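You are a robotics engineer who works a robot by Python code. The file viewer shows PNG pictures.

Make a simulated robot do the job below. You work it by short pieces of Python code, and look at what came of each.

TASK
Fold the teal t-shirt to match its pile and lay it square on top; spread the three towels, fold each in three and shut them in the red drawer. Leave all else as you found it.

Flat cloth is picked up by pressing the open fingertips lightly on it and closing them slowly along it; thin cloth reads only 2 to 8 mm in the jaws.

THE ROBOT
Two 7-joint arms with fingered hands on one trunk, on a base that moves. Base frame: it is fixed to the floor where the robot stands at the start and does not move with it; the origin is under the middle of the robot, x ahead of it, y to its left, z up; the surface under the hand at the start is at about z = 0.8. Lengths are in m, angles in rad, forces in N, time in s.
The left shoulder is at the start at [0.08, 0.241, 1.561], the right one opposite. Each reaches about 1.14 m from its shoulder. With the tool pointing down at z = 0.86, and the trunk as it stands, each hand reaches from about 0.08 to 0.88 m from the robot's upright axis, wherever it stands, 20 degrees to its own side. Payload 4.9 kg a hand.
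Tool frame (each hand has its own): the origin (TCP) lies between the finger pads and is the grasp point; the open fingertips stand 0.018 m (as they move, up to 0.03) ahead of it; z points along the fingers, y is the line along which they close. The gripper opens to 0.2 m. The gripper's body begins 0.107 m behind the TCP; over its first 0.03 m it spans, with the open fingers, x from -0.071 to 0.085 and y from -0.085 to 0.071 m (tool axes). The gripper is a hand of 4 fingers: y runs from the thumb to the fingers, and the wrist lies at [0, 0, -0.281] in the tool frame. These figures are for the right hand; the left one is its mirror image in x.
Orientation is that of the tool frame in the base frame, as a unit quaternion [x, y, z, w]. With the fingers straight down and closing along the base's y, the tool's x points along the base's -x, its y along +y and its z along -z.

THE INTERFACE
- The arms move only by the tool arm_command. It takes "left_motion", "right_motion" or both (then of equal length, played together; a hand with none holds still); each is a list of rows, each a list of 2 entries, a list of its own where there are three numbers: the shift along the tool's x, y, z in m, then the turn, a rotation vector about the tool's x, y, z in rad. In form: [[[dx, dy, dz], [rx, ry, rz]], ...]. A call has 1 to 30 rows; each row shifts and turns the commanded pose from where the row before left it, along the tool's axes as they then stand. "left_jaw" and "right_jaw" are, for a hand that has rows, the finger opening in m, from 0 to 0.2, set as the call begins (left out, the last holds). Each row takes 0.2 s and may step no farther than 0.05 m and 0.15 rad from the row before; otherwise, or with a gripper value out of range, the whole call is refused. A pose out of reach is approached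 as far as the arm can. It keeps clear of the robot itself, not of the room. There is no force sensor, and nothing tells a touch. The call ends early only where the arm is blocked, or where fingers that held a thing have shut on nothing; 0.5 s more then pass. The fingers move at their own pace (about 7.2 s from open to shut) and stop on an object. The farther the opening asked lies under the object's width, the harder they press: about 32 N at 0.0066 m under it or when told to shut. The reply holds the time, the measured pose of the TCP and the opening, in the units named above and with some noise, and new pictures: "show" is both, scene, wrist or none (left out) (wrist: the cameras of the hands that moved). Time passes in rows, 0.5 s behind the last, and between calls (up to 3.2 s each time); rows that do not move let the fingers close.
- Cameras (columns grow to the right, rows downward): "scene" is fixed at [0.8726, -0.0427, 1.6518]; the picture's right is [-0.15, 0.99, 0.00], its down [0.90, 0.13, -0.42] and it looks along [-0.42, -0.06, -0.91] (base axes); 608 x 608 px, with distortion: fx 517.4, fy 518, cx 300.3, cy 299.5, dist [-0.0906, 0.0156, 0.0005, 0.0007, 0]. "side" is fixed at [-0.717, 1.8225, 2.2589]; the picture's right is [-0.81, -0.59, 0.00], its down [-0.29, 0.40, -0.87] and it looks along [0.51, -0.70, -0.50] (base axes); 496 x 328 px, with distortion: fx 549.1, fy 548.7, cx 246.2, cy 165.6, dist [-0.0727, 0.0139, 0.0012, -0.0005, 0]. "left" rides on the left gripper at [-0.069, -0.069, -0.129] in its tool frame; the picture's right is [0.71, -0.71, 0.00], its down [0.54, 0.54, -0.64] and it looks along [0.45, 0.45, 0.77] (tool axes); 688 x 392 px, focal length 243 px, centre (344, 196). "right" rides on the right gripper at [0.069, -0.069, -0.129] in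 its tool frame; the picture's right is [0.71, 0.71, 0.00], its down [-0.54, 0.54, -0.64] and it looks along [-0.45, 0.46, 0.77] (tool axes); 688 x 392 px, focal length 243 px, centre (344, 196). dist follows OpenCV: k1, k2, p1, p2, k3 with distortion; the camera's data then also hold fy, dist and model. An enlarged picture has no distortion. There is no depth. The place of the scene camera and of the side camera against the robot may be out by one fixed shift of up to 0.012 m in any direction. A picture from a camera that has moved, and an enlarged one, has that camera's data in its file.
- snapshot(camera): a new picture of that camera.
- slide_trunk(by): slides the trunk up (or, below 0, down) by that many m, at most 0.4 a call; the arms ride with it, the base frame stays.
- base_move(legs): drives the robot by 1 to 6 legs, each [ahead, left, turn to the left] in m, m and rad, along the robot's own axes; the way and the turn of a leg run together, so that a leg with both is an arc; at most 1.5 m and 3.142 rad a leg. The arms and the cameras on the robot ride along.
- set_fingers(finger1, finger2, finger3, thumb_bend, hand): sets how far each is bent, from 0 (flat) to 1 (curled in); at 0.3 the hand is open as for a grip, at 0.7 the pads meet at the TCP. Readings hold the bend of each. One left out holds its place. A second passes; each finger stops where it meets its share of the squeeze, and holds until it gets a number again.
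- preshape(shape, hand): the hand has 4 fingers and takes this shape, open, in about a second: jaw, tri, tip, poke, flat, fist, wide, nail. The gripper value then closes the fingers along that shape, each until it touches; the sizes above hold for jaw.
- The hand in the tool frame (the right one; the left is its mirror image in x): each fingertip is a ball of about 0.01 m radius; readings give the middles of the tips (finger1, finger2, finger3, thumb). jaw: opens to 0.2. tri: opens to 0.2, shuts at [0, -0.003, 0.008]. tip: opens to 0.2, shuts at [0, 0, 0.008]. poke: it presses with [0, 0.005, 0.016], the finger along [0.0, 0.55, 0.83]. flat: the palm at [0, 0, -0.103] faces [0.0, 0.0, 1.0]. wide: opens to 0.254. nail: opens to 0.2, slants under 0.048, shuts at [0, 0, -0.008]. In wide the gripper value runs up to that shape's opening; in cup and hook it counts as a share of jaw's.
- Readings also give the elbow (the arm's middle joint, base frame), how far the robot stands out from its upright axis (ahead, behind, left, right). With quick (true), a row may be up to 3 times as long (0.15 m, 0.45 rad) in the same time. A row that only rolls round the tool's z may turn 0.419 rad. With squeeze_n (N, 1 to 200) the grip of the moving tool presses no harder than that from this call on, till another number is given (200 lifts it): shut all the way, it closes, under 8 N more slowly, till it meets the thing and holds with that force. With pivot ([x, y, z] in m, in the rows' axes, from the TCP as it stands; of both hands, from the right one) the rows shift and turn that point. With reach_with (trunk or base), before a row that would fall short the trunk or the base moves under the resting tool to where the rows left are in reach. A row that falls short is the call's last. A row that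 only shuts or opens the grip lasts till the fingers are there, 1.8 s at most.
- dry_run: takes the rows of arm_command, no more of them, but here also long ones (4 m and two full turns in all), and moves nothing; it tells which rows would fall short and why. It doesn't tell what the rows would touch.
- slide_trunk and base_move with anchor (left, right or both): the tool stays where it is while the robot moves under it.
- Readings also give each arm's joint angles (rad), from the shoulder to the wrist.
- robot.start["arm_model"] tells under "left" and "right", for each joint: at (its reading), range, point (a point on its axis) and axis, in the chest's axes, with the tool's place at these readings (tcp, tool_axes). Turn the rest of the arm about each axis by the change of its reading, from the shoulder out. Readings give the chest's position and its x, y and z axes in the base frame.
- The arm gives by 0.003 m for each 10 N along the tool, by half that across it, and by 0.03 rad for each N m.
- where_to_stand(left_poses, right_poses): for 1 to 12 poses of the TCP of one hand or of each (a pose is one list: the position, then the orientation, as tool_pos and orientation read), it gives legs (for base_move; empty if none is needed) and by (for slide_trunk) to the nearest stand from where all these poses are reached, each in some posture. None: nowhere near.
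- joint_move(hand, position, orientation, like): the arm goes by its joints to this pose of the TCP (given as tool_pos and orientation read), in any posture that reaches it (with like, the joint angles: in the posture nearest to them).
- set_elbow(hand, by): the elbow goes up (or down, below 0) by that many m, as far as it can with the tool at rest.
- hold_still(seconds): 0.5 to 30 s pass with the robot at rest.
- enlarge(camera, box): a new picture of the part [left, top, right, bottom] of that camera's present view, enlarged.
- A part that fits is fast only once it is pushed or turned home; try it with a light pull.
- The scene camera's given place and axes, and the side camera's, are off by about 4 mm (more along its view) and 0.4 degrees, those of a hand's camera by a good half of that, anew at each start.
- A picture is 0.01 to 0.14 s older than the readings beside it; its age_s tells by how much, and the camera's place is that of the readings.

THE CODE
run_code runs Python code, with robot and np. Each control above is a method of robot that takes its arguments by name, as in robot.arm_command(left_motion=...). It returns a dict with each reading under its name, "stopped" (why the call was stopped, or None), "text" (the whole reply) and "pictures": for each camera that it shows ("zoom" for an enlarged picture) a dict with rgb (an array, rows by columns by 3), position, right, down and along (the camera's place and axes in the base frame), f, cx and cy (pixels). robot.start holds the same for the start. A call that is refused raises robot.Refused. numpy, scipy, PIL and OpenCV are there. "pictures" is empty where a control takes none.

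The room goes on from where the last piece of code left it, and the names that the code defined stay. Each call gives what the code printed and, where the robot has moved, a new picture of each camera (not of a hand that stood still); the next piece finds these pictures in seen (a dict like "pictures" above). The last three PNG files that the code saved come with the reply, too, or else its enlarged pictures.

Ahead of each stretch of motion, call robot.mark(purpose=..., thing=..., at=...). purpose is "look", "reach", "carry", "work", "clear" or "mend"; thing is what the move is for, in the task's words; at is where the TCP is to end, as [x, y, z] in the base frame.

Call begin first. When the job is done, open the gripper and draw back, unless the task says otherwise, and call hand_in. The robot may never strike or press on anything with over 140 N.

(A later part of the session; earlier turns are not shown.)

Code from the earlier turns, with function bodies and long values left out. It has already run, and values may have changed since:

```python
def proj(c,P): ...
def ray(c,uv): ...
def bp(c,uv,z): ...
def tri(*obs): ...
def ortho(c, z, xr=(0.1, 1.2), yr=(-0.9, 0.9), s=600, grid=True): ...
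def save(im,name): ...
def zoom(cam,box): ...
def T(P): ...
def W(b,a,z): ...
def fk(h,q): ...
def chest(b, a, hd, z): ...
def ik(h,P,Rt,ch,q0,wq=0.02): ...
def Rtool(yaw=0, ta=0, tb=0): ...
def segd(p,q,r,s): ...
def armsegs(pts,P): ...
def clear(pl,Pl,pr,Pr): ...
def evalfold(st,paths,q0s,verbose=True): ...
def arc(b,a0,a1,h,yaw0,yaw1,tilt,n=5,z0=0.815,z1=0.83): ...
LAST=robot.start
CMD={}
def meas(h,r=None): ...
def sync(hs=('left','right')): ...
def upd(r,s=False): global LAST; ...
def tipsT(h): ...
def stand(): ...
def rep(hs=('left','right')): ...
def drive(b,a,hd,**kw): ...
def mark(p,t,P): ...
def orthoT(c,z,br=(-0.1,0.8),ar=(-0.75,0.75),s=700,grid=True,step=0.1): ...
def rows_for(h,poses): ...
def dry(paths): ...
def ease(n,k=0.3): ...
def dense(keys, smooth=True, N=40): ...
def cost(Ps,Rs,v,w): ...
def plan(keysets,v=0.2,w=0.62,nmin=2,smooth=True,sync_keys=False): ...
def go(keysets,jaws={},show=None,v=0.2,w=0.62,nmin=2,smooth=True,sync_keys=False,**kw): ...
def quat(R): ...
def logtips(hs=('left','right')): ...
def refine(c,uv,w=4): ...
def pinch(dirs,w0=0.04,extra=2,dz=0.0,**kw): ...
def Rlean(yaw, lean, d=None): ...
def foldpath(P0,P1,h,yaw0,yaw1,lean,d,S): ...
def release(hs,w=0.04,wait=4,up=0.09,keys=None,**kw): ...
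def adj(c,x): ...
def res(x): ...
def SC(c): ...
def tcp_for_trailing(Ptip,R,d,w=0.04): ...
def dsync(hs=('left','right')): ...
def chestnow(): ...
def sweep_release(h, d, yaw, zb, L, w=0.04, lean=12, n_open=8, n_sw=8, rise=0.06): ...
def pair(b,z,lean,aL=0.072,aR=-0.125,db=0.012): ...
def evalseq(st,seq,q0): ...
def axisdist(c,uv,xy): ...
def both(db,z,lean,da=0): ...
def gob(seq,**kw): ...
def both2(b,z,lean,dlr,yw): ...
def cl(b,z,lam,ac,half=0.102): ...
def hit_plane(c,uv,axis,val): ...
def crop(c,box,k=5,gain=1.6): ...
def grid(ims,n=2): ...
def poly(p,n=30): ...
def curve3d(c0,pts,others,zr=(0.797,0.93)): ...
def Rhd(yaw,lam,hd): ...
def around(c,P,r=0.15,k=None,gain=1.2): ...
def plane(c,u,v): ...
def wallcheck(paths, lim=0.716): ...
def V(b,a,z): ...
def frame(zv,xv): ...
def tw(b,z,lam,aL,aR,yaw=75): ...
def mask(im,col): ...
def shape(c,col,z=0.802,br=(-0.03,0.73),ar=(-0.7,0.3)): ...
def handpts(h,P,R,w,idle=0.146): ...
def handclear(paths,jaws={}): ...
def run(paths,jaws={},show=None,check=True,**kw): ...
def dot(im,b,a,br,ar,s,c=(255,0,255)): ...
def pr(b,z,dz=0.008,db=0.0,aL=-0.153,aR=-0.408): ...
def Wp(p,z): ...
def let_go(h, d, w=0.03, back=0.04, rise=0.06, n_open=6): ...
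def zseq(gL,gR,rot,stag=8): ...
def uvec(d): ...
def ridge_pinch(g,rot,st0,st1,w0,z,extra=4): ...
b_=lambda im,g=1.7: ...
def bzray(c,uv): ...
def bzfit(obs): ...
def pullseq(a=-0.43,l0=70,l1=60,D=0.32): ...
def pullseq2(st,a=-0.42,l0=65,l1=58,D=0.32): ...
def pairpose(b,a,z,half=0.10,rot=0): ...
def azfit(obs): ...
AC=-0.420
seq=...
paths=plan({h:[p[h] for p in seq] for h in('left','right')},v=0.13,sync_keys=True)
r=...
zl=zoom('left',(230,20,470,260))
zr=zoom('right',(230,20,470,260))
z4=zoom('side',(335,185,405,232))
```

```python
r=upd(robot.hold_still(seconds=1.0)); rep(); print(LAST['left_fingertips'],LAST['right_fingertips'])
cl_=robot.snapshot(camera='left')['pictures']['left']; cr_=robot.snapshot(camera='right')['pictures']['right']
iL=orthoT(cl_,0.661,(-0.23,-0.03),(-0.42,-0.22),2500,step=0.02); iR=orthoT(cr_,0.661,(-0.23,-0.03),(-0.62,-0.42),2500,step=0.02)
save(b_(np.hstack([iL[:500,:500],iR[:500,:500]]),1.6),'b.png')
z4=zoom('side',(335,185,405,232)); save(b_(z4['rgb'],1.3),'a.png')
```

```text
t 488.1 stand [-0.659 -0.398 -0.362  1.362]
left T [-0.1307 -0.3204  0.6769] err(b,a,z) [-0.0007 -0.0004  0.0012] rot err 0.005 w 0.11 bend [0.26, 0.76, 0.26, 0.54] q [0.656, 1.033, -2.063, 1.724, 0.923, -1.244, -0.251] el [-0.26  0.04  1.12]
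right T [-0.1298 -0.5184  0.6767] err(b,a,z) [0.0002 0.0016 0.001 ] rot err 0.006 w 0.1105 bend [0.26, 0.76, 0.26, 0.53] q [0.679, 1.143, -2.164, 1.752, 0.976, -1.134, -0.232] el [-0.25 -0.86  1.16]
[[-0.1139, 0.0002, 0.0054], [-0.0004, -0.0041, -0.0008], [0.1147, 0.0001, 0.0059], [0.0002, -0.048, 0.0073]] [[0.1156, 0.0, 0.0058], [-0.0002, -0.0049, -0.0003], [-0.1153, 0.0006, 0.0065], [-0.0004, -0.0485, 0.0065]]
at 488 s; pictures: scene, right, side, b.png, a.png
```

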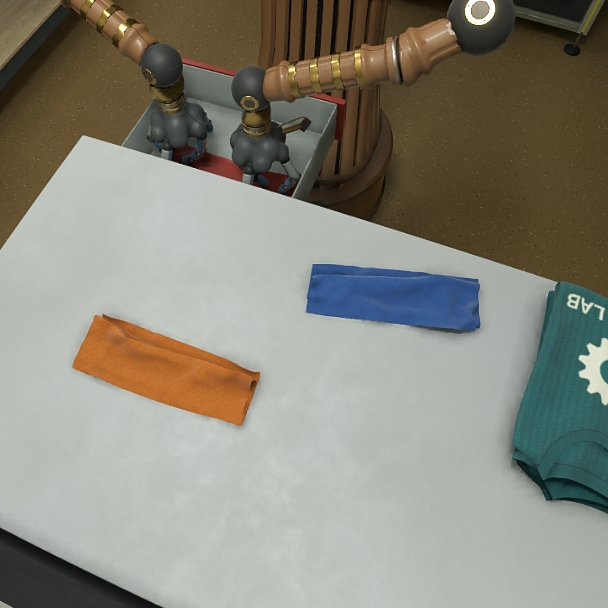

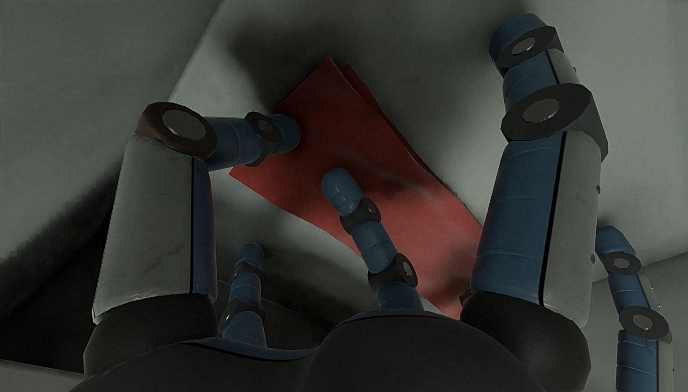

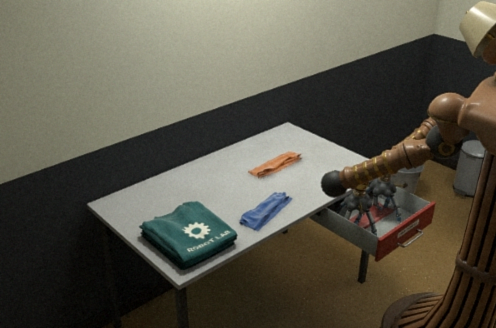

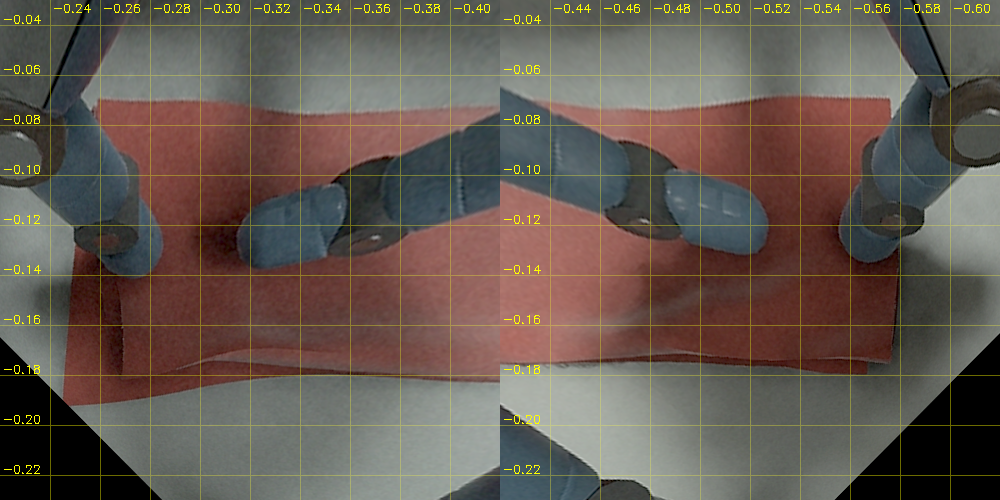

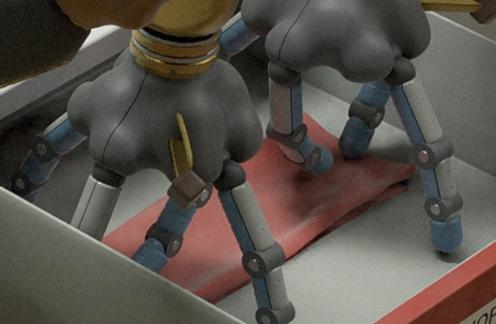

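```python
stQ=(-0.48,-0.24); s0=stand(); off=np.array([s0[0]-stQ[0],s0[1]-stQ[1]])
g={'left':np.array([0.390,-0.171]),'right':np.array([0.397,-0.391])}
q0={h:np.array(LAST[h+'_joint angles']) for h in g}
evalseq((stQ[0],stQ[1],0,1.362),[{h:(Wp(g[h],z),Rtool(182 if h=='left' else 2)) for h in g} for z in (0.89,0.819)],q0)
evalseq((stQ[0],stQ[1],0,1.31),[{h:(Wp(g[h],z),Rtool(182 if h=='left' else 2)) for h in g} for z in (0.89,0.819)],q0)
mark('clear','red towel',W(-0.18,AC+0.10,0.85))
seq=[pairpose(-0.131,AC,0.695,0.10),pairpose(-0.15,AC,0.718,0.10),pairpose(-0.18,AC,0.76,0.10),pairpose(-0.182,AC,0.82,0.10),pairpose(-0.165,AC,0.87,0.102)]
LAST['left_width']=0.02; LAST['right_width']=0.02
paths=plan({h:[p[h] for p in seq] for h in('left','right')},v=0.15,sync_keys=True)
r=run(paths,show='both'); rep(); S35=dict(r['pictures'])
iL=orthoT(S35['left'],0.661,(-0.36,-0.0),(-0.65,-0.19),1400,step=0.02); iR=orthoT(S35['right'],0.661,(-0.36,-0.0),(-0.65,-0.19),1400,step=0.02)
save(b_(np.hstack([iL,iR]),1.4),'b.png')
z4=zoom('side',(315,170,445,260)); save(b_(z4['rgb'],1.3),'a.png')
```

```text
0 clr 0.220 l e0.000 q[ 0.15  1.32 -1.58  0.74  1.41 -1.39 -0.93] el[0.03 0.03 1.25] r e0.000 q[ 0.28  1.35 -1.67  0.79  1.49 -1.35 -1.07] el[ 0.03 -0.56  1.26]
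1 clr 0.220 l e0.000 q[ 0.06  1.24 -1.58  0.54  1.41 -1.29 -1.03] el[ 0.02 -0.01  1.22] r e0.000 q[ 0.2   1.27 -1.68  0.61  1.48 -1.27 -1.16] el[ 0.03 -0.52  1.23]
0 clr 0.220 l e0.000 q[ 0.19  1.38 -1.56  0.83  1.42 -1.45 -0.89] el[0.04 0.04 1.23] r e0.000 q[ 0.31  1.42 -1.66  0.87  1.51 -1.41 -1.03] el[ 0.03 -0.58  1.24]
1 clr 0.220 l e0.000 q[ 0.13  1.3  -1.58  0.7   1.4  -1.36 -0.95] el[0.03 0.02 1.19] r e0.000 q[ 0.26  1.33 -1.68  0.75  1.49 -1.33 -1.09] el[ 0.03 -0.55  1.2 ]
t 491.2 stand [-0.659 -0.398 -0.362  1.362]
left T [-0.1657 -0.3185  0.869 ] err(b,a,z) [-0.0007 -0.0005 -0.001 ] rot err 0.003 w 0.1114 bend [0.26, 0.76, 0.26, 0.53] q [0.724, 1.222, -1.888, 2.135, 1.105, -1.504, -0.089] el [-0.24  0.09  1.2 ]
right T [-0.1654 -0.5214  0.869 ] err(b,a,z) [-0.0004  0.0006 -0.001 ] rot err 0.005 w 0.1119 bend [0.26, 0.76, 0.26, 0.53] q [0.77, 1.372, -1.988, 2.168, 1.155, -1.353, -0.089] el [-0.24 -0.92  1.26]
at 491 s; pictures: scene, right, left, side, b.png, a.png
```

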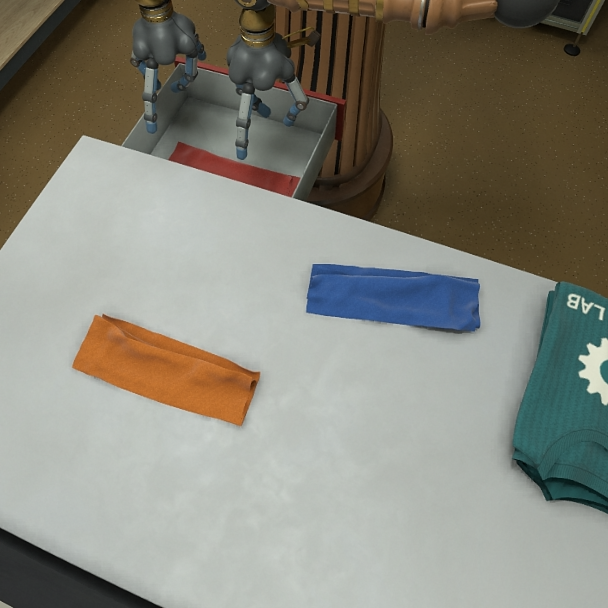

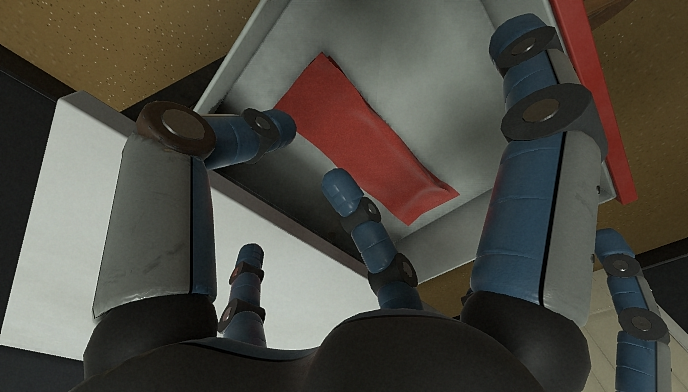

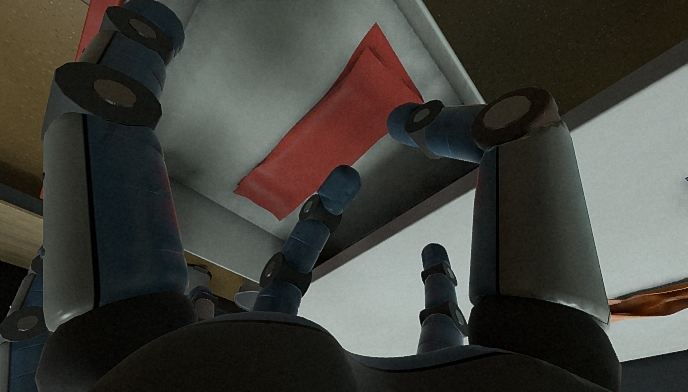

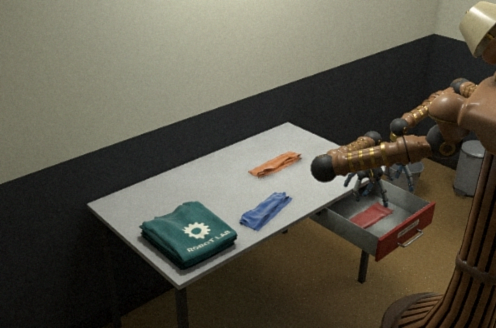

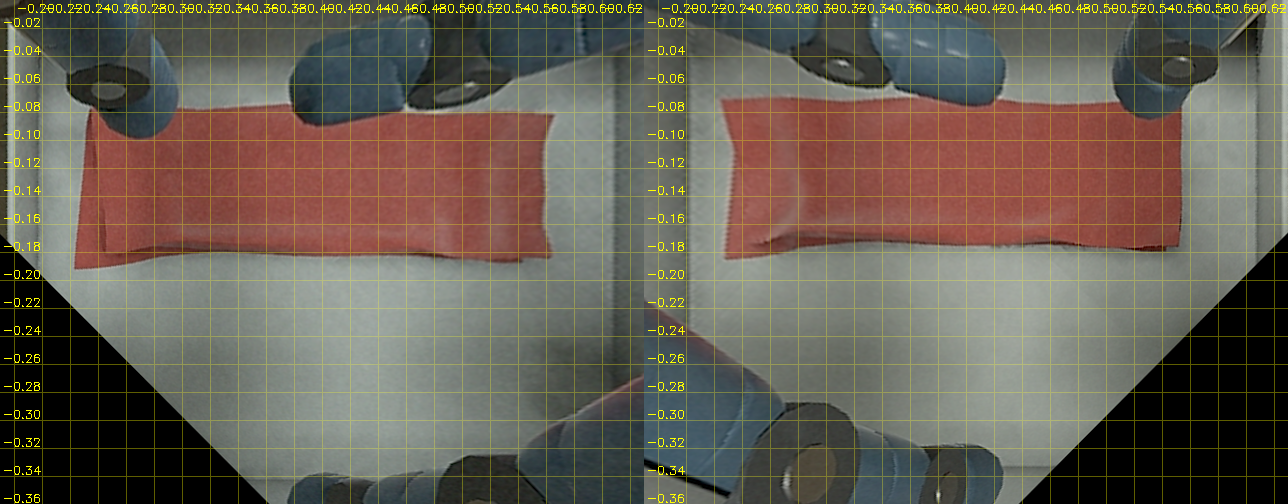

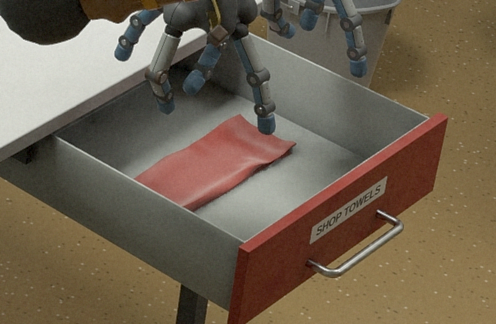

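```python
mark('reach','orange towel',Wp(g['left'],0.87))
r=drive(-0.478,-0.24,0); dsync(); rep()
LAST['left_width']=0.04; LAST['right_width']=0.04
r=go({'left':[(Wp(g['left']-[0.15,0],0.89),Rtool(181)),(Wp(g['left'],0.875),Rtool(182))],'right':[(Wp(g['right']-[0.15,0],0.89),Rtool(1)),(Wp(g['right'],0.875),Rtool(2))]},jaws={'left':0.04,'right':0.04},v=0.2,show='both'); rep()
print(LAST['left_shape'],LAST['left_fingertips'])
iL=orthoT(r['pictures']['left'],0.806,(0.29,0.49),(-0.28,-0.08),2500,step=0.02); iR=orthoT(r['pictures']['right'],0.806,(0.29,0.49),(-0.48,-0.28),2500,step=0.02)
save(b_(np.hstack([iL[:500,:500],iR[:500,:500]]),1.3),'a.png')
```

```text
t 493.6 stand [-0.48  -0.237  0.325  1.362]
left T [ 0.015  -0.1545  0.8691] err(b,a,z) [ 0.0004  0.0001 -0.0008] rot err 0.000 w 0.1114 bend [0.26, 0.76, 0.26, 0.53] q [0.724, 1.222, -1.887, 2.135, 1.105, -1.504, -0.087] el [-0.07  0.25  1.2 ]
right T [ 0.0173 -0.3566  0.8688] err(b,a,z) [ 0.0004  0.0002 -0.0005] rot err 0.000 w 0.1119 bend [0.26, 0.76, 0.26, 0.53] q [0.77, 1.37, -1.986, 2.168, 1.155, -1.353, -0.089] el [-0.06 -0.75  1.26]
t 497.6 stand [-0.481 -0.237  0.325  1.362]
left T [ 0.3902 -0.1705  0.8754] err(b,a,z) [0.0002 0.0005 0.0004] rot err 0.001 w 0.04 bend [0.0, 0.62, 0.0, 0.62] q [0.159, 1.309, -1.573, 0.77, 1.382, -1.379, -0.909] el [0.03 0.03 1.25]
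right T [ 0.3972 -0.3902  0.8757] err(b,a,z) [0.0002 0.0008 0.0007] rot err 0.002 w 0.0405 bend [0.0, 0.62, 0.0, 0.62] q [0.307, 1.368, -1.724, 0.843, 1.515, -1.316, -1.038] el [ 0.03 -0.57  1.27]
tip [[-0.1464, -0.0002, -0.0128], [0.0001, 0.0305, 0.0074], [0.1456, 0.0002, -0.013], [0.0003, -0.0306, 0.0079]]
at 498 s; pictures: scene, right, left, side, a.png
```

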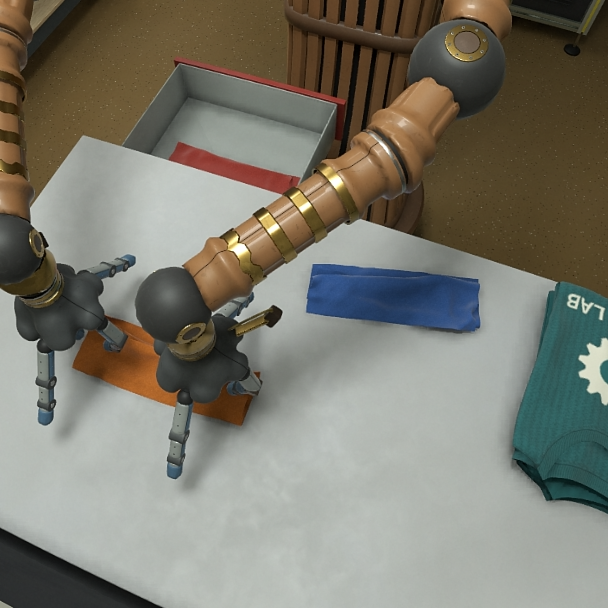

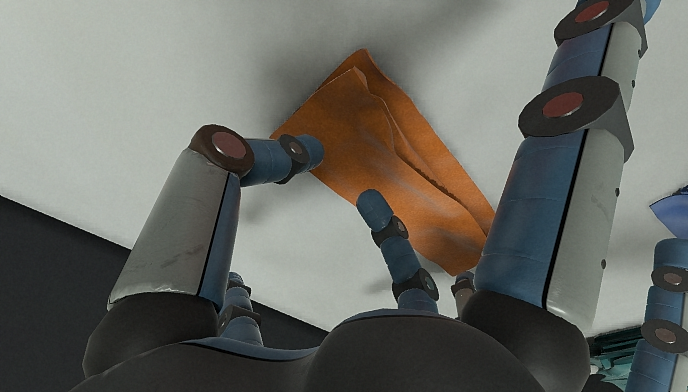

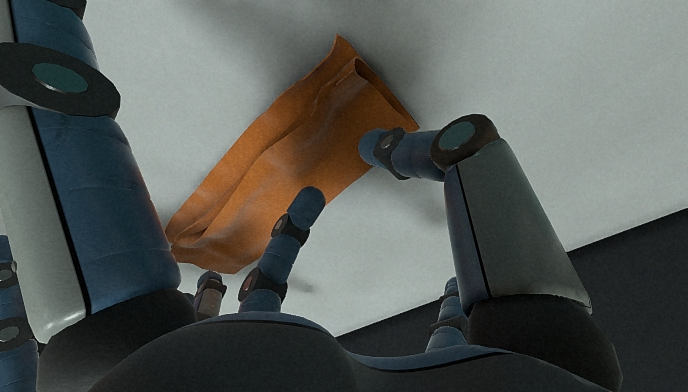

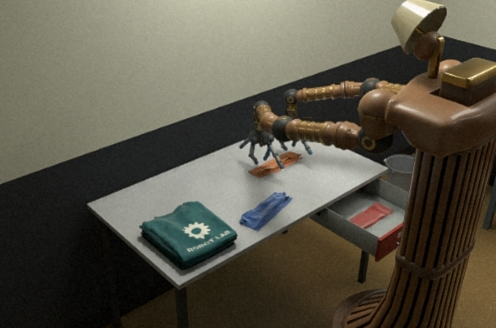

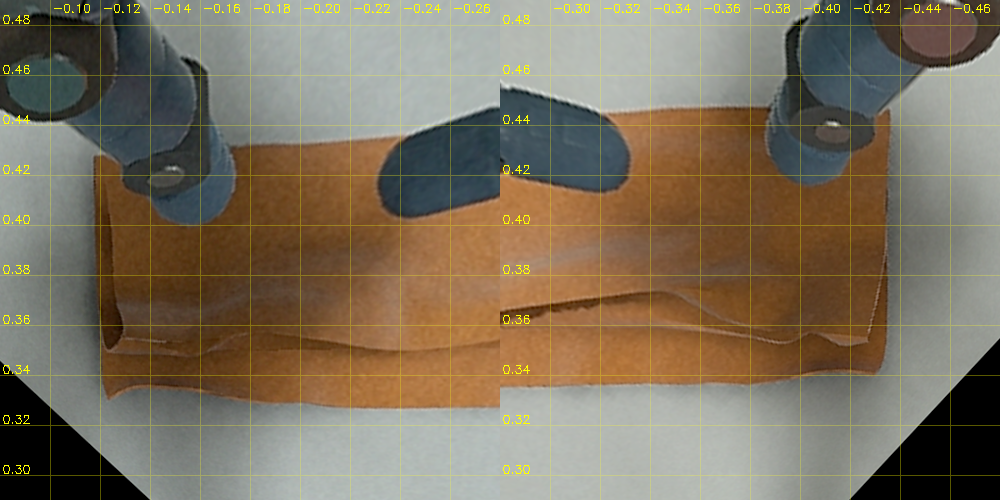

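```python
g={'left':np.array([0.389,-0.169]),'right':np.array([0.396,-0.389])}
mark('reach','orange towel',Wp(g['left'],0.8188))
r=go({'left':[(Wp(g['left'],0.8188),Rtool(182))],'right':[(Wp(g['right'],0.8188),Rtool(2))]},v=0.1); rep()
r=pinch({'left':(0.035,-1),'right':(-0.035,1)},w0=0.04,extra=4,squeeze_n=10); rep()
mark('carry','orange towel',W(-0.24,-0.325,0.677))
r=go({'left':[(CMD['left'][0]+V(0,0.001,0.03),CMD['left'][1]),(CMD['left'][0]+V(-0.012,0.003,0.062),CMD['left'][1])],'right':[(CMD['right'][0]+V(0,-0.001,0.03),CMD['right'][1]),(CMD['right'][0]+V(-0.012,-0.003,0.062),CMD['right'][1])]},v=0.1,show='both'); rep()
z4=zoom('side',(235,125,325,185)); save(b_(z4['rgb'],1.2),'a.png')
z1=zoom('scene',(30,270,290,460)); save(b_(z1['rgb'],1.2),'b.png')
```

```text
t 498.7 stand [-0.48  -0.237  0.325  1.362]
left T [ 0.3903 -0.1686  0.8209] err(b,a,z) [0.0013 0.0004 0.0021] rot err 0.003 w 0.0403 bend [0.0, 0.62, 0.0, 0.62] q [0.093, 1.243, -1.552, 0.623, 1.358, -1.314, -0.988] el [0.02 0.   1.22]
right T [ 0.3964 -0.3894  0.8211] err(b,a,z) [ 0.0004 -0.0004  0.0023] rot err 0.003 w 0.0405 bend [0.0, 0.62, 0.0, 0.62] q [0.253, 1.29, -1.709, 0.719, 1.482, -1.265, -1.098] el [ 0.03 -0.54  1.23]
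t 501.4 stand [-0.481 -0.237  0.325  1.362]
left T [ 0.3915 -0.1866  0.8205] err(b,a,z) [0.0019 0.0004 0.0017] rot err 0.003 w 0.0036 bend [0.19, 0.7, 0.2, 0.69] q [0.044, 1.243, -1.536, 0.565, 1.358, -1.309, -0.995] el [ 0.02 -0.02  1.22]
right T [ 0.3958 -0.3711  0.8207] err(b,a,z) [ 0.0005 -0.0001  0.0019] rot err 0.001 w 0.0017 bend [0.21, 0.7, 0.16, 0.7] q [0.22, 1.302, -1.742, 0.703, 1.518, -1.251, -1.082] el [ 0.03 -0.53  1.24]
t 502.9 stand [-0.481 -0.237  0.325  1.362]
left T [ 0.378  -0.1841  0.8811] err(b,a,z) [ 0.0004 -0.0001  0.0003] rot err 0.001 w 0.0034 bend [0.26, 0.7, 0.26, 0.69] q [0.176, 1.312, -1.58, 0.846, 1.377, -1.389, -0.85] el [0.03 0.04 1.25]
right T [ 0.383  -0.3736  0.8818] err(b,a,z) [-0.0004  0.0004  0.001 ] rot err 0.003 w 0.0017 bend [0.26, 0.7, 0.26, 0.7] q [0.326, 1.374, -1.724, 0.934, 1.497, -1.326, -0.967] el [ 0.03 -0.58  1.27]
at 503 s; pictures: scene, right, left, side, a.png, b.png
```

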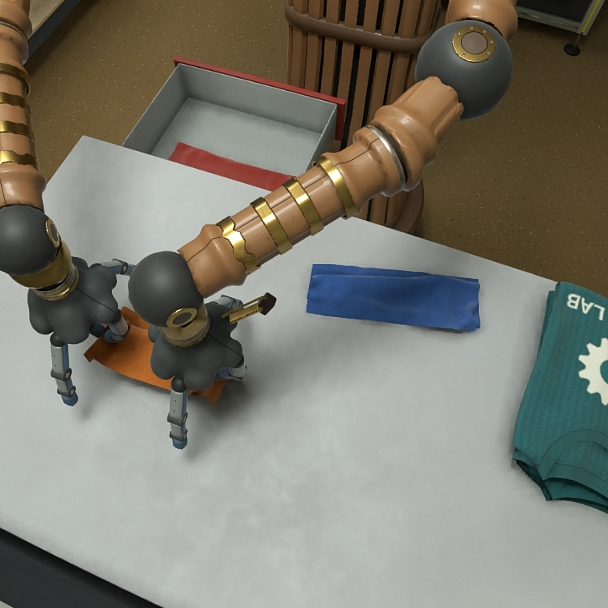

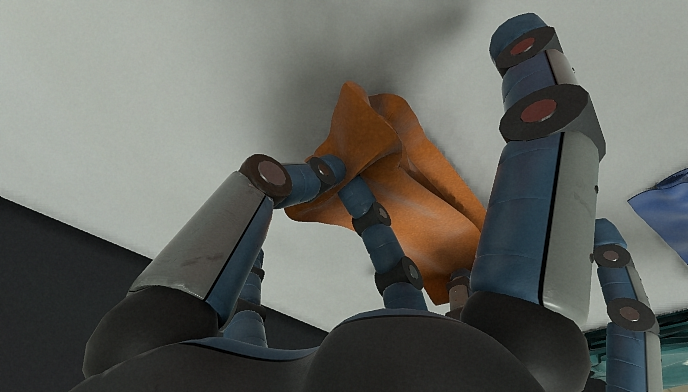

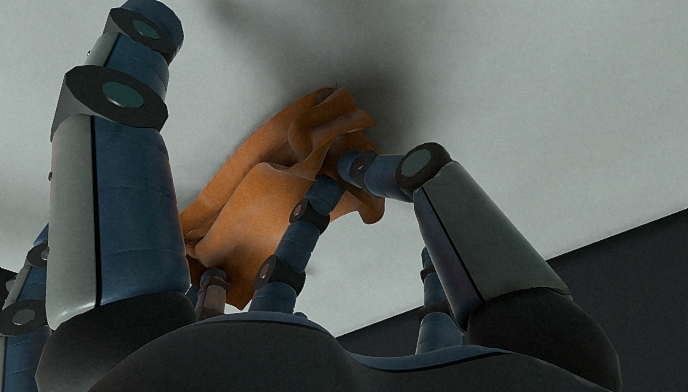

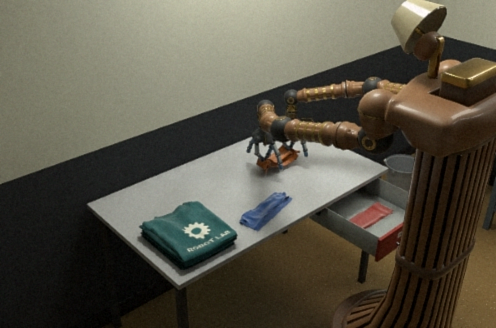

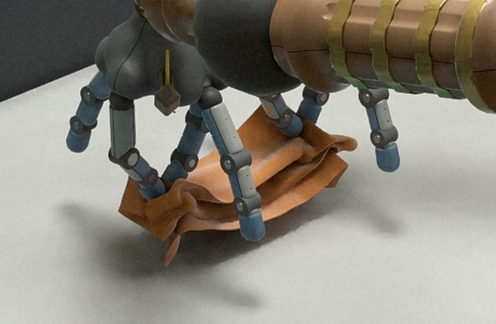

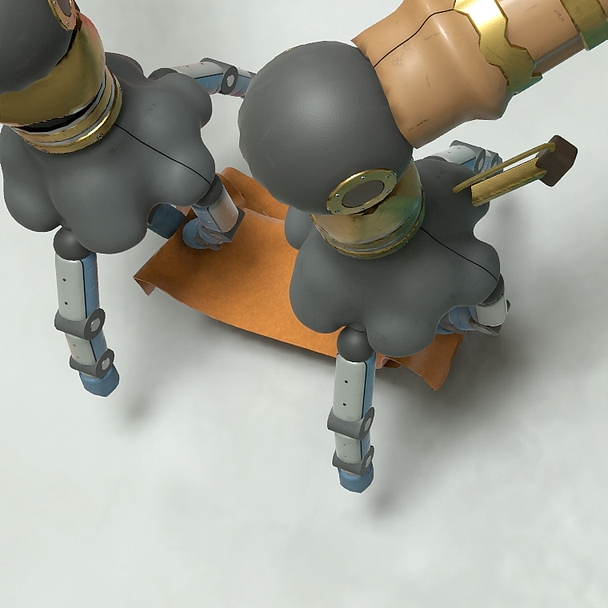

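```python
# rear wall of the drawer, from the right camera's view inside it
def camat(h,P,R):
    c=dict(seen[h]); P0,R0=meas(h); M=R@R0.T
    c['position']=P+M@(np.asarray(c['position'])-P0)
    for k in('right','down','along'): c[k]=M@np.asarray(c[k])
    return c
cc=camat('right',W(-0.1297,-0.5181,0.6946),Rtool(0))
print([hit_plane(cc,uv,2,0.657).round(3) for uv in [(228,0),(158,145),(118,215)]])
cc=camat('left',W(-0.1314,-0.3203,0.695),Rtool(180))
print([hit_plane(cc,uv,2,0.657).round(3) for uv in [(553,195),(570,225),(335,325)]])
for h in('left','right'):
    r=upd(robot.set_fingers(finger1=0.47,finger3=0.30,hand=h)); print(LAST[h+'_fingertips'],LAST[h+'_bend'])
stB=(-0.62,-0.17)
r=drive(stB[0],stB[1],0); dsync(); rep(); print(LAST['left_fingertips'],LAST['right_fingertips'])
```

```text
[array([-0.153, -0.629,  0.657]), array([-0.037, -0.624,  0.657]), array([ 0.068, -0.624,  0.657])]
[array([ 0.029, -0.217,  0.657]), array([ 0.084, -0.218,  0.657]), array([ 0.081, -0.553,  0.657])]
[[-0.0996, 0.0007, 0.0121], [0.0, 0.0086, 0.0081], [0.1097, 0.0, 0.0085], [-0.0002, -0.011, 0.0073]] [0.34, 0.7, 0.3, 0.69]
[[0.0972, -0.0005, 0.0133], [0.0005, 0.0103, 0.0078], [-0.1105, 0.0, 0.0076], [0.0005, -0.0104, 0.0075]] [0.35, 0.7, 0.3, 0.7]
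t 508.1 stand [-0.62  -0.171  0.153  1.362]
left T [ 0.2388 -0.119   0.8815] err(b,a,z) [0.0003 0.0006 0.0002] rot err 0.000 w 0.0587 bend [0.45, 0.7, 0.3, 0.69] q [0.176, 1.312, -1.58, 0.846, 1.377, -1.389, -0.852] el [-0.11  0.11  1.25]
right T [ 0.2433 -0.3092  0.8818] err(b,a,z) [0.0002 0.0005 0.0008] rot err 0.000 w 0.0673 bend [0.41, 0.7, 0.3, 0.7] q [0.326, 1.374, -1.724, 0.93, 1.497, -1.326, -0.97] el [-0.11 -0.51  1.27]
[[-0.0724, -0.0003, 0.0103], [0.0, 0.0086, 0.0081], [0.1097, 0.0, 0.0085], [-0.0002, -0.011, 0.0073]] [[0.0829, 0.0002, 0.012], [0.0005, 0.0103, 0.0078], [-0.1105, 0.0, 0.0076], [0.0005, -0.0104, 0.0075]]
at 508 s; pictures: scene, right, left, side
```

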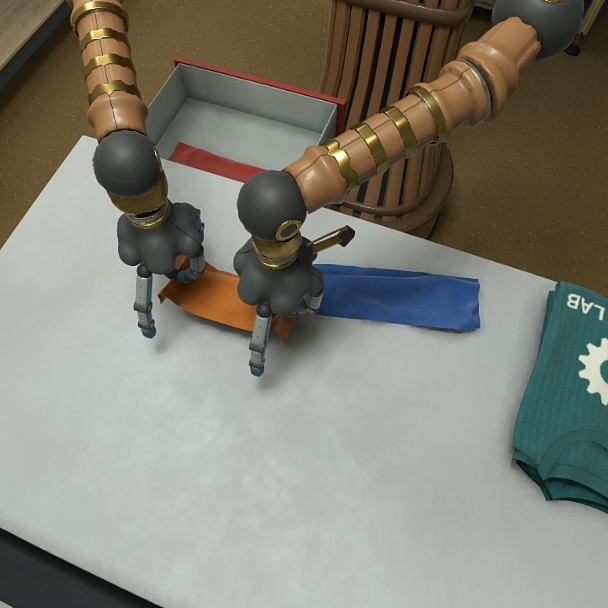

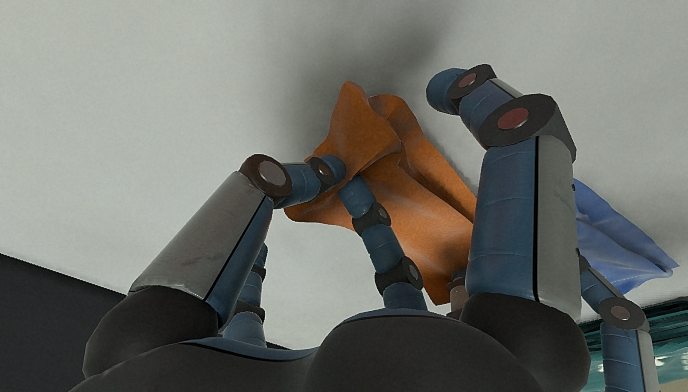

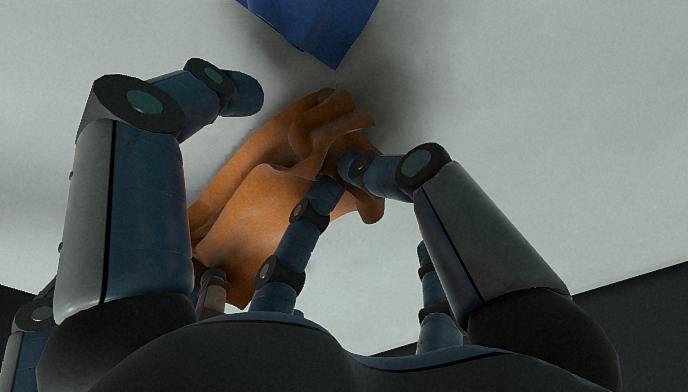

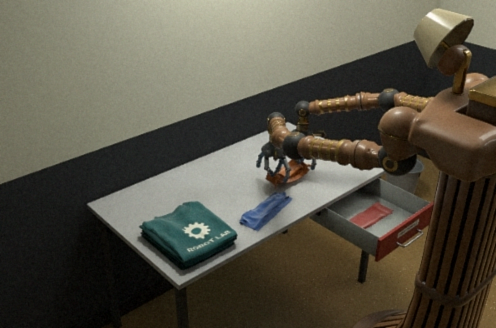

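```python
r=upd(robot.snapshot(camera='left')) if False else None
cl_=robot.snapshot(camera='left')['pictures']['left']; P,R=meas('left')
def toolhit(c,uv,P,R,axis=1,val=0.0):
    o=R.T@(np.asarray(c['position'])-P); d=R.T@ray(c,uv); return o+d*(val-o[axis])/d[axis]
c=seen['left']
for uv,v in [((137,103),-0.012),((88,105),-0.0),((100,78),0.0),((208,75),-0.01),((245,93),0),((65,200),0),((50,300),0)]: print(uv,toolhit(c,uv,P,R,1,v).round(4))
save(b_(cl_['rgb'],1.4),'a.png')
```

```text
(137, 103) [-0.0927 -0.012  -0.0617]
(88, 105) [-0.103   0.     -0.0598]
(100, 78) [-0.1085  0.     -0.0471]
(208, 75) [-0.0904 -0.01   -0.0197]
(245, 93) [-0.0776  0.      0.0095]
(65, 200) [-0.0878  0.     -0.0883]
(50, 300) [-0.0766  0.     -0.107 ]
at 509 s; pictures: a.png
```

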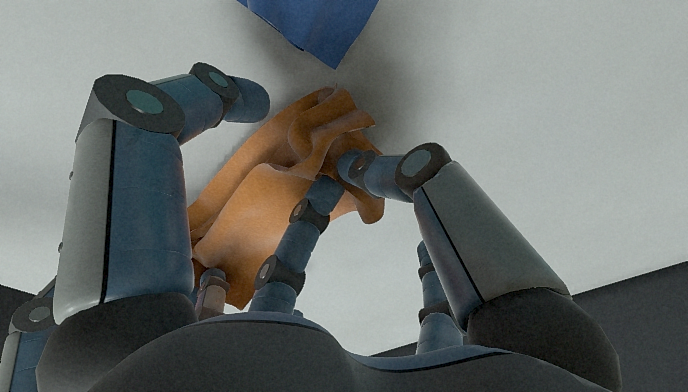

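```python
mark('carry','orange towel',W(-0.228,-0.32,0.676))
LAST['left_width']=0.003; LAST['right_width']=0.003
AC2=-0.415; hf=0.0955
seq=[pairpose(0.08,-0.32,0.895,hf,1.5),pairpose(-0.10,-0.40,0.89,hf,0.5),pairpose(-0.20,AC2,0.85,hf),pairpose(-0.227,AC2,0.79,hf),pairpose(-0.228,AC2,0.73,hf),pairpose(-0.228,AC2,0.715,hf)]
paths=plan({h:[p[h] for p in seq] for h in('left','right')},v=0.17,sync_keys=True)
r=run(paths,show='both'); rep()
z4=zoom('side',(315,170,445,260)); save(b_(z4['rgb'],1.3),'a.png')
zl=zoom('left',(190,20,470,320)); zr=zoom('right',(230,20,510,320))
save(b_(np.vstack([zl['rgb'],zr['rgb']]),1.5),'b.png')
```

```text
t 515.0 stand [-0.62  -0.171  0.153  1.362]
left T [-0.2279 -0.3196  0.7146] err(b,a,z) [ 0.0001 -0.0001 -0.0004] rot err 0.003 w 0.0536 bend [0.47, 0.7, 0.3, 0.69] q [0.122, 0.998, -1.946, 1.749, 0.922, -1.363, 0.239] el [-0.17  0.08  1.11]
right T [-0.2281 -0.5118  0.7156] err(b,a,z) [-0.0001 -0.0013  0.0006] rot err 0.006 w 0.0533 bend [0.47, 0.7, 0.3, 0.7] q [1.374, 1.26, -2.384, 2.14, 0.801, -1.141, -0.496] el [-0.43 -0.81  1.2 ]
at 515 s; pictures: scene, right, left, side, a.png, b.png
```

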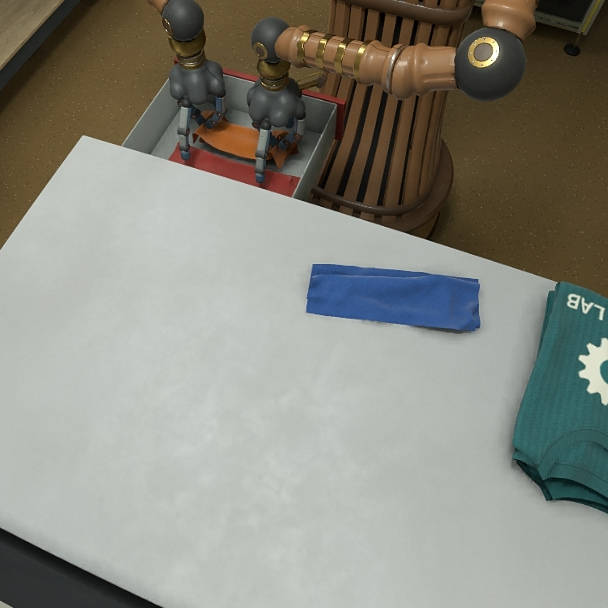

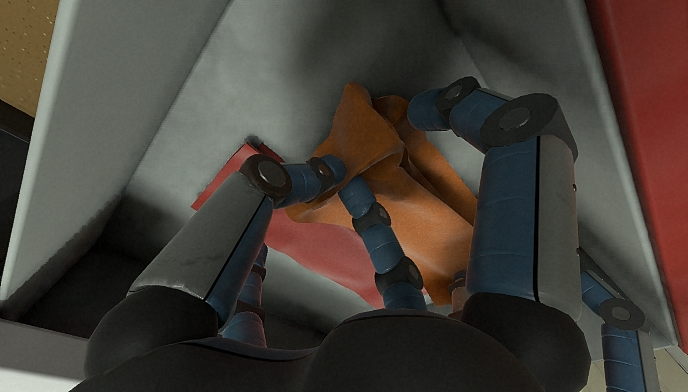

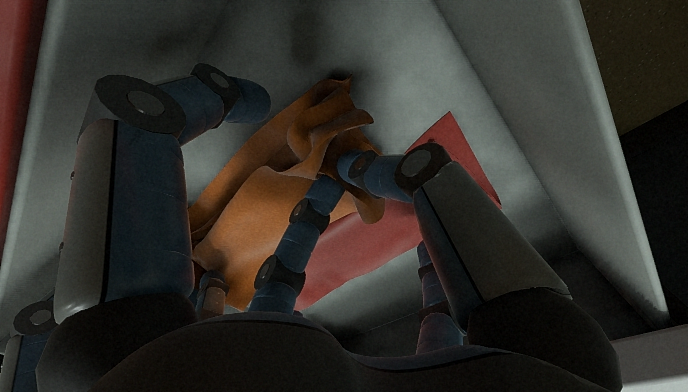

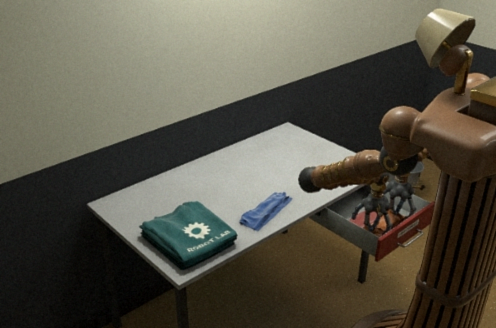

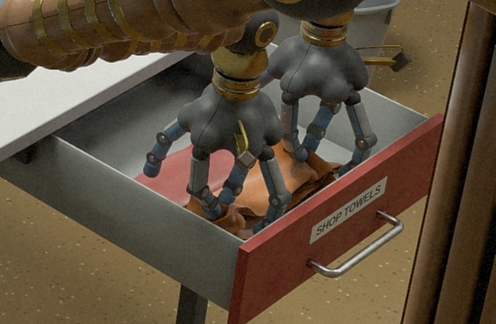

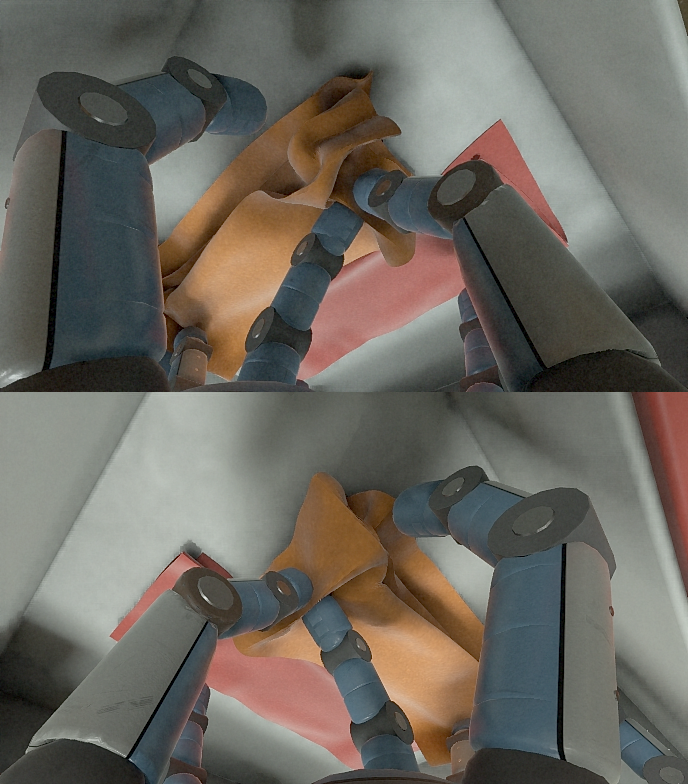

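```python
seq=[pairpose(-0.228,AC2,0.702,0.088),pairpose(-0.228,AC2,0.690,0.085),pairpose(-0.228,AC2,0.681,0.090),pairpose(-0.228,AC2,0.6762,0.0955)]
LAST['left_width']=0.003; LAST['right_width']=0.003
paths=plan({h:[p[h] for p in seq] for h in('left','right')},v=0.035,sync_keys=True); print(handclear(paths),len(paths['left']))
r=run(paths,show='both'); rep()
z4=zoom('side',(335,185,425,245)); save(b_(z4['rgb'],1.3),'a.png')
zl=zoom('left',(190,20,470,320)); zr=zoom('right',(230,20,510,320))
save(b_(np.vstack([zl['rgb'],zr['rgb']]),1.5),'b.png')
```

```text
0.02730998765911352 9
t 517.3 stand [-0.62  -0.171  0.153  1.362]
left T [-0.2278 -0.3201  0.6777] err(b,a,z) [ 0.0002 -0.0006  0.0015] rot err 0.003 w 0.0536 bend [0.47, 0.7, 0.3, 0.69] q [0.113, 0.953, -1.967, 1.67, 0.887, -1.311, 0.208] el [-0.18  0.07  1.09]
right T [-0.2278 -0.5103  0.6785] err(b,a,z) [0.0002 0.0002 0.0023] rot err 0.006 w 0.0532 bend [0.47, 0.7, 0.3, 0.7] q [1.36, 1.21, -2.419, 2.058, 0.766, -1.1, -0.508] el [-0.43 -0.8   1.18]
at 517 s; pictures: scene, right, left, side, a.png, b.png
```

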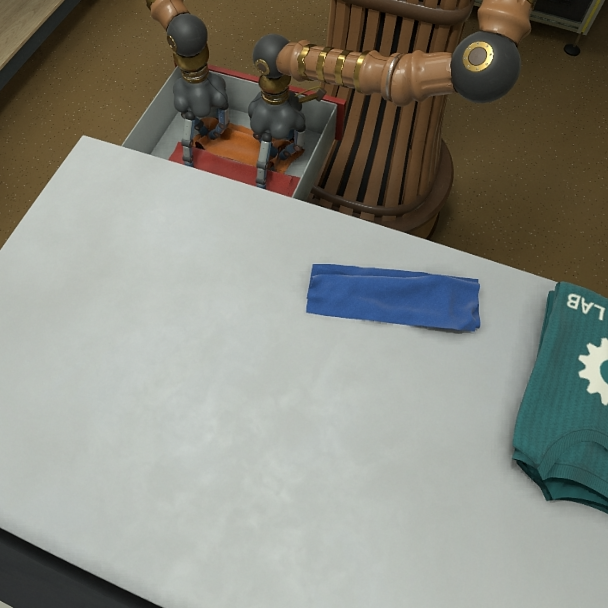

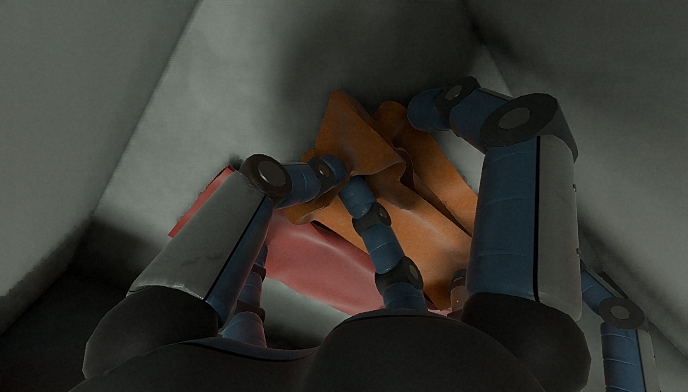

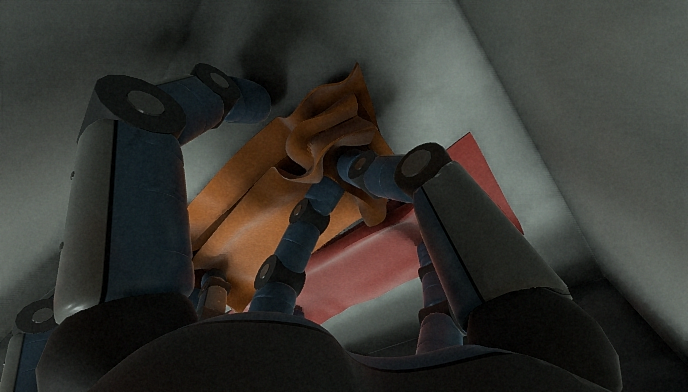

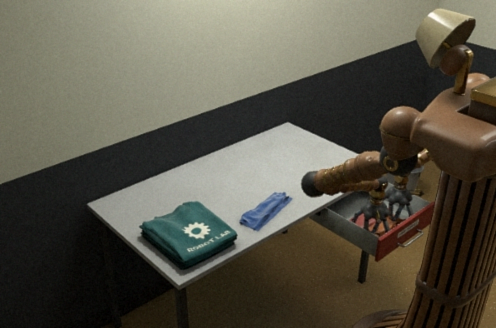

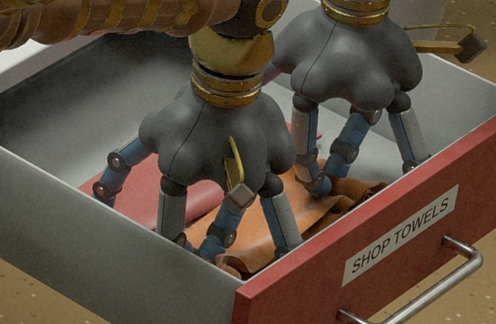

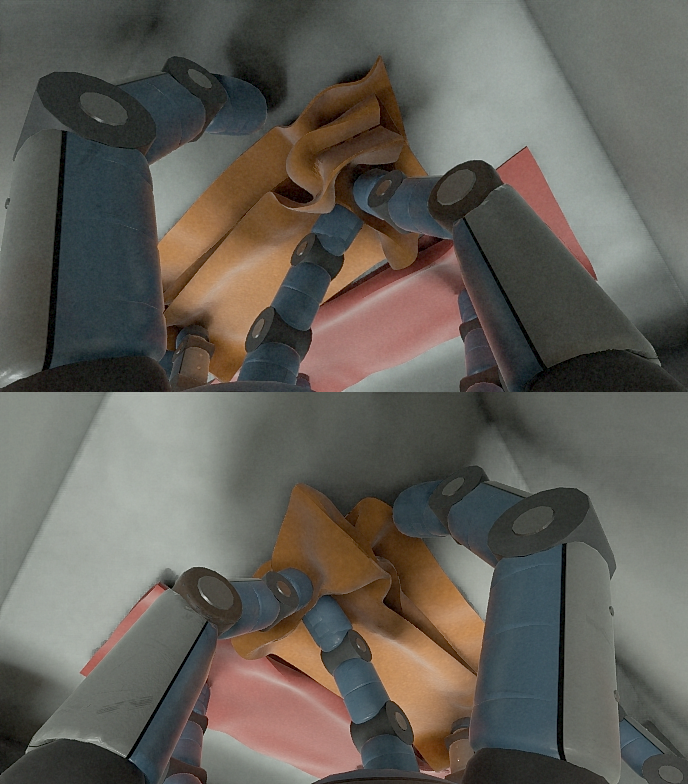

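```python
mark('work','orange towel',W(-0.228,-0.32,0.676))
for h in('right','left'):
    r=upd(robot.set_fingers(thumb_bend=0.52,finger2=0.69,hand=h))
r=upd(robot.hold_still(seconds=2.0)); rep(); print(LAST['left_fingertips'],LAST['right_fingertips'])
cl_=robot.snapshot(camera='left')['pictures']['left']; cr_=robot.snapshot(camera='right')['pictures']['right']
iL=orthoT(cl_,0.663,(-0.32,-0.12),(-0.42,-0.22),2500,step=0.02); iR=orthoT(cr_,0.663,(-0.32,-0.12),(-0.62,-0.42),2500,step=0.02)
save(b_(np.hstack([iL[:500,:500],iR[:500,:500]]),1.6),'c.png')
zl=zoom('left',(190,0,490,300)); zr=zoom('right',(210,0,510,300))
save(b_(np.vstack([zl['rgb'],zr['rgb']]),1.5),'b.png')
z4=zoom('side',(335,185,425,245)); save(b_(z4['rgb'],1.3),'a.png')
```

```text
t 521.8 stand [-0.62  -0.171  0.153  1.362]
left T [-0.2277 -0.3196  0.677 ] err(b,a,z) [ 0.0003 -0.0001  0.0008] rot err 0.005 w 0.0699 bend [0.47, 0.7, 0.3, 0.52] q [0.11, 0.955, -1.967, 1.669, 0.888, -1.314, 0.208] el [-0.18  0.07  1.09]
right T [-0.2278 -0.5105  0.6777] err(b,a,z) [ 0.0002 -0.      0.0015] rot err 0.006 w 0.072 bend [0.47, 0.7, 0.3, 0.52] q [1.361, 1.21, -2.419, 2.056, 0.764, -1.098, -0.51] el [-0.43 -0.8   1.18]
[[-0.067, -0.0005, 0.008], [0.0006, 0.0086, 0.0078], [0.1097, 0.0, 0.0085], [0.0001, -0.0509, 0.0067]] [[0.0682, 0.0002, 0.0082], [0.0002, 0.0109, 0.0068], [-0.1105, 0.0, 0.0076], [0.0006, -0.0547, 0.0076]]
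at 522 s; pictures: scene, right, left, side, c.png, b.png, a.png
```

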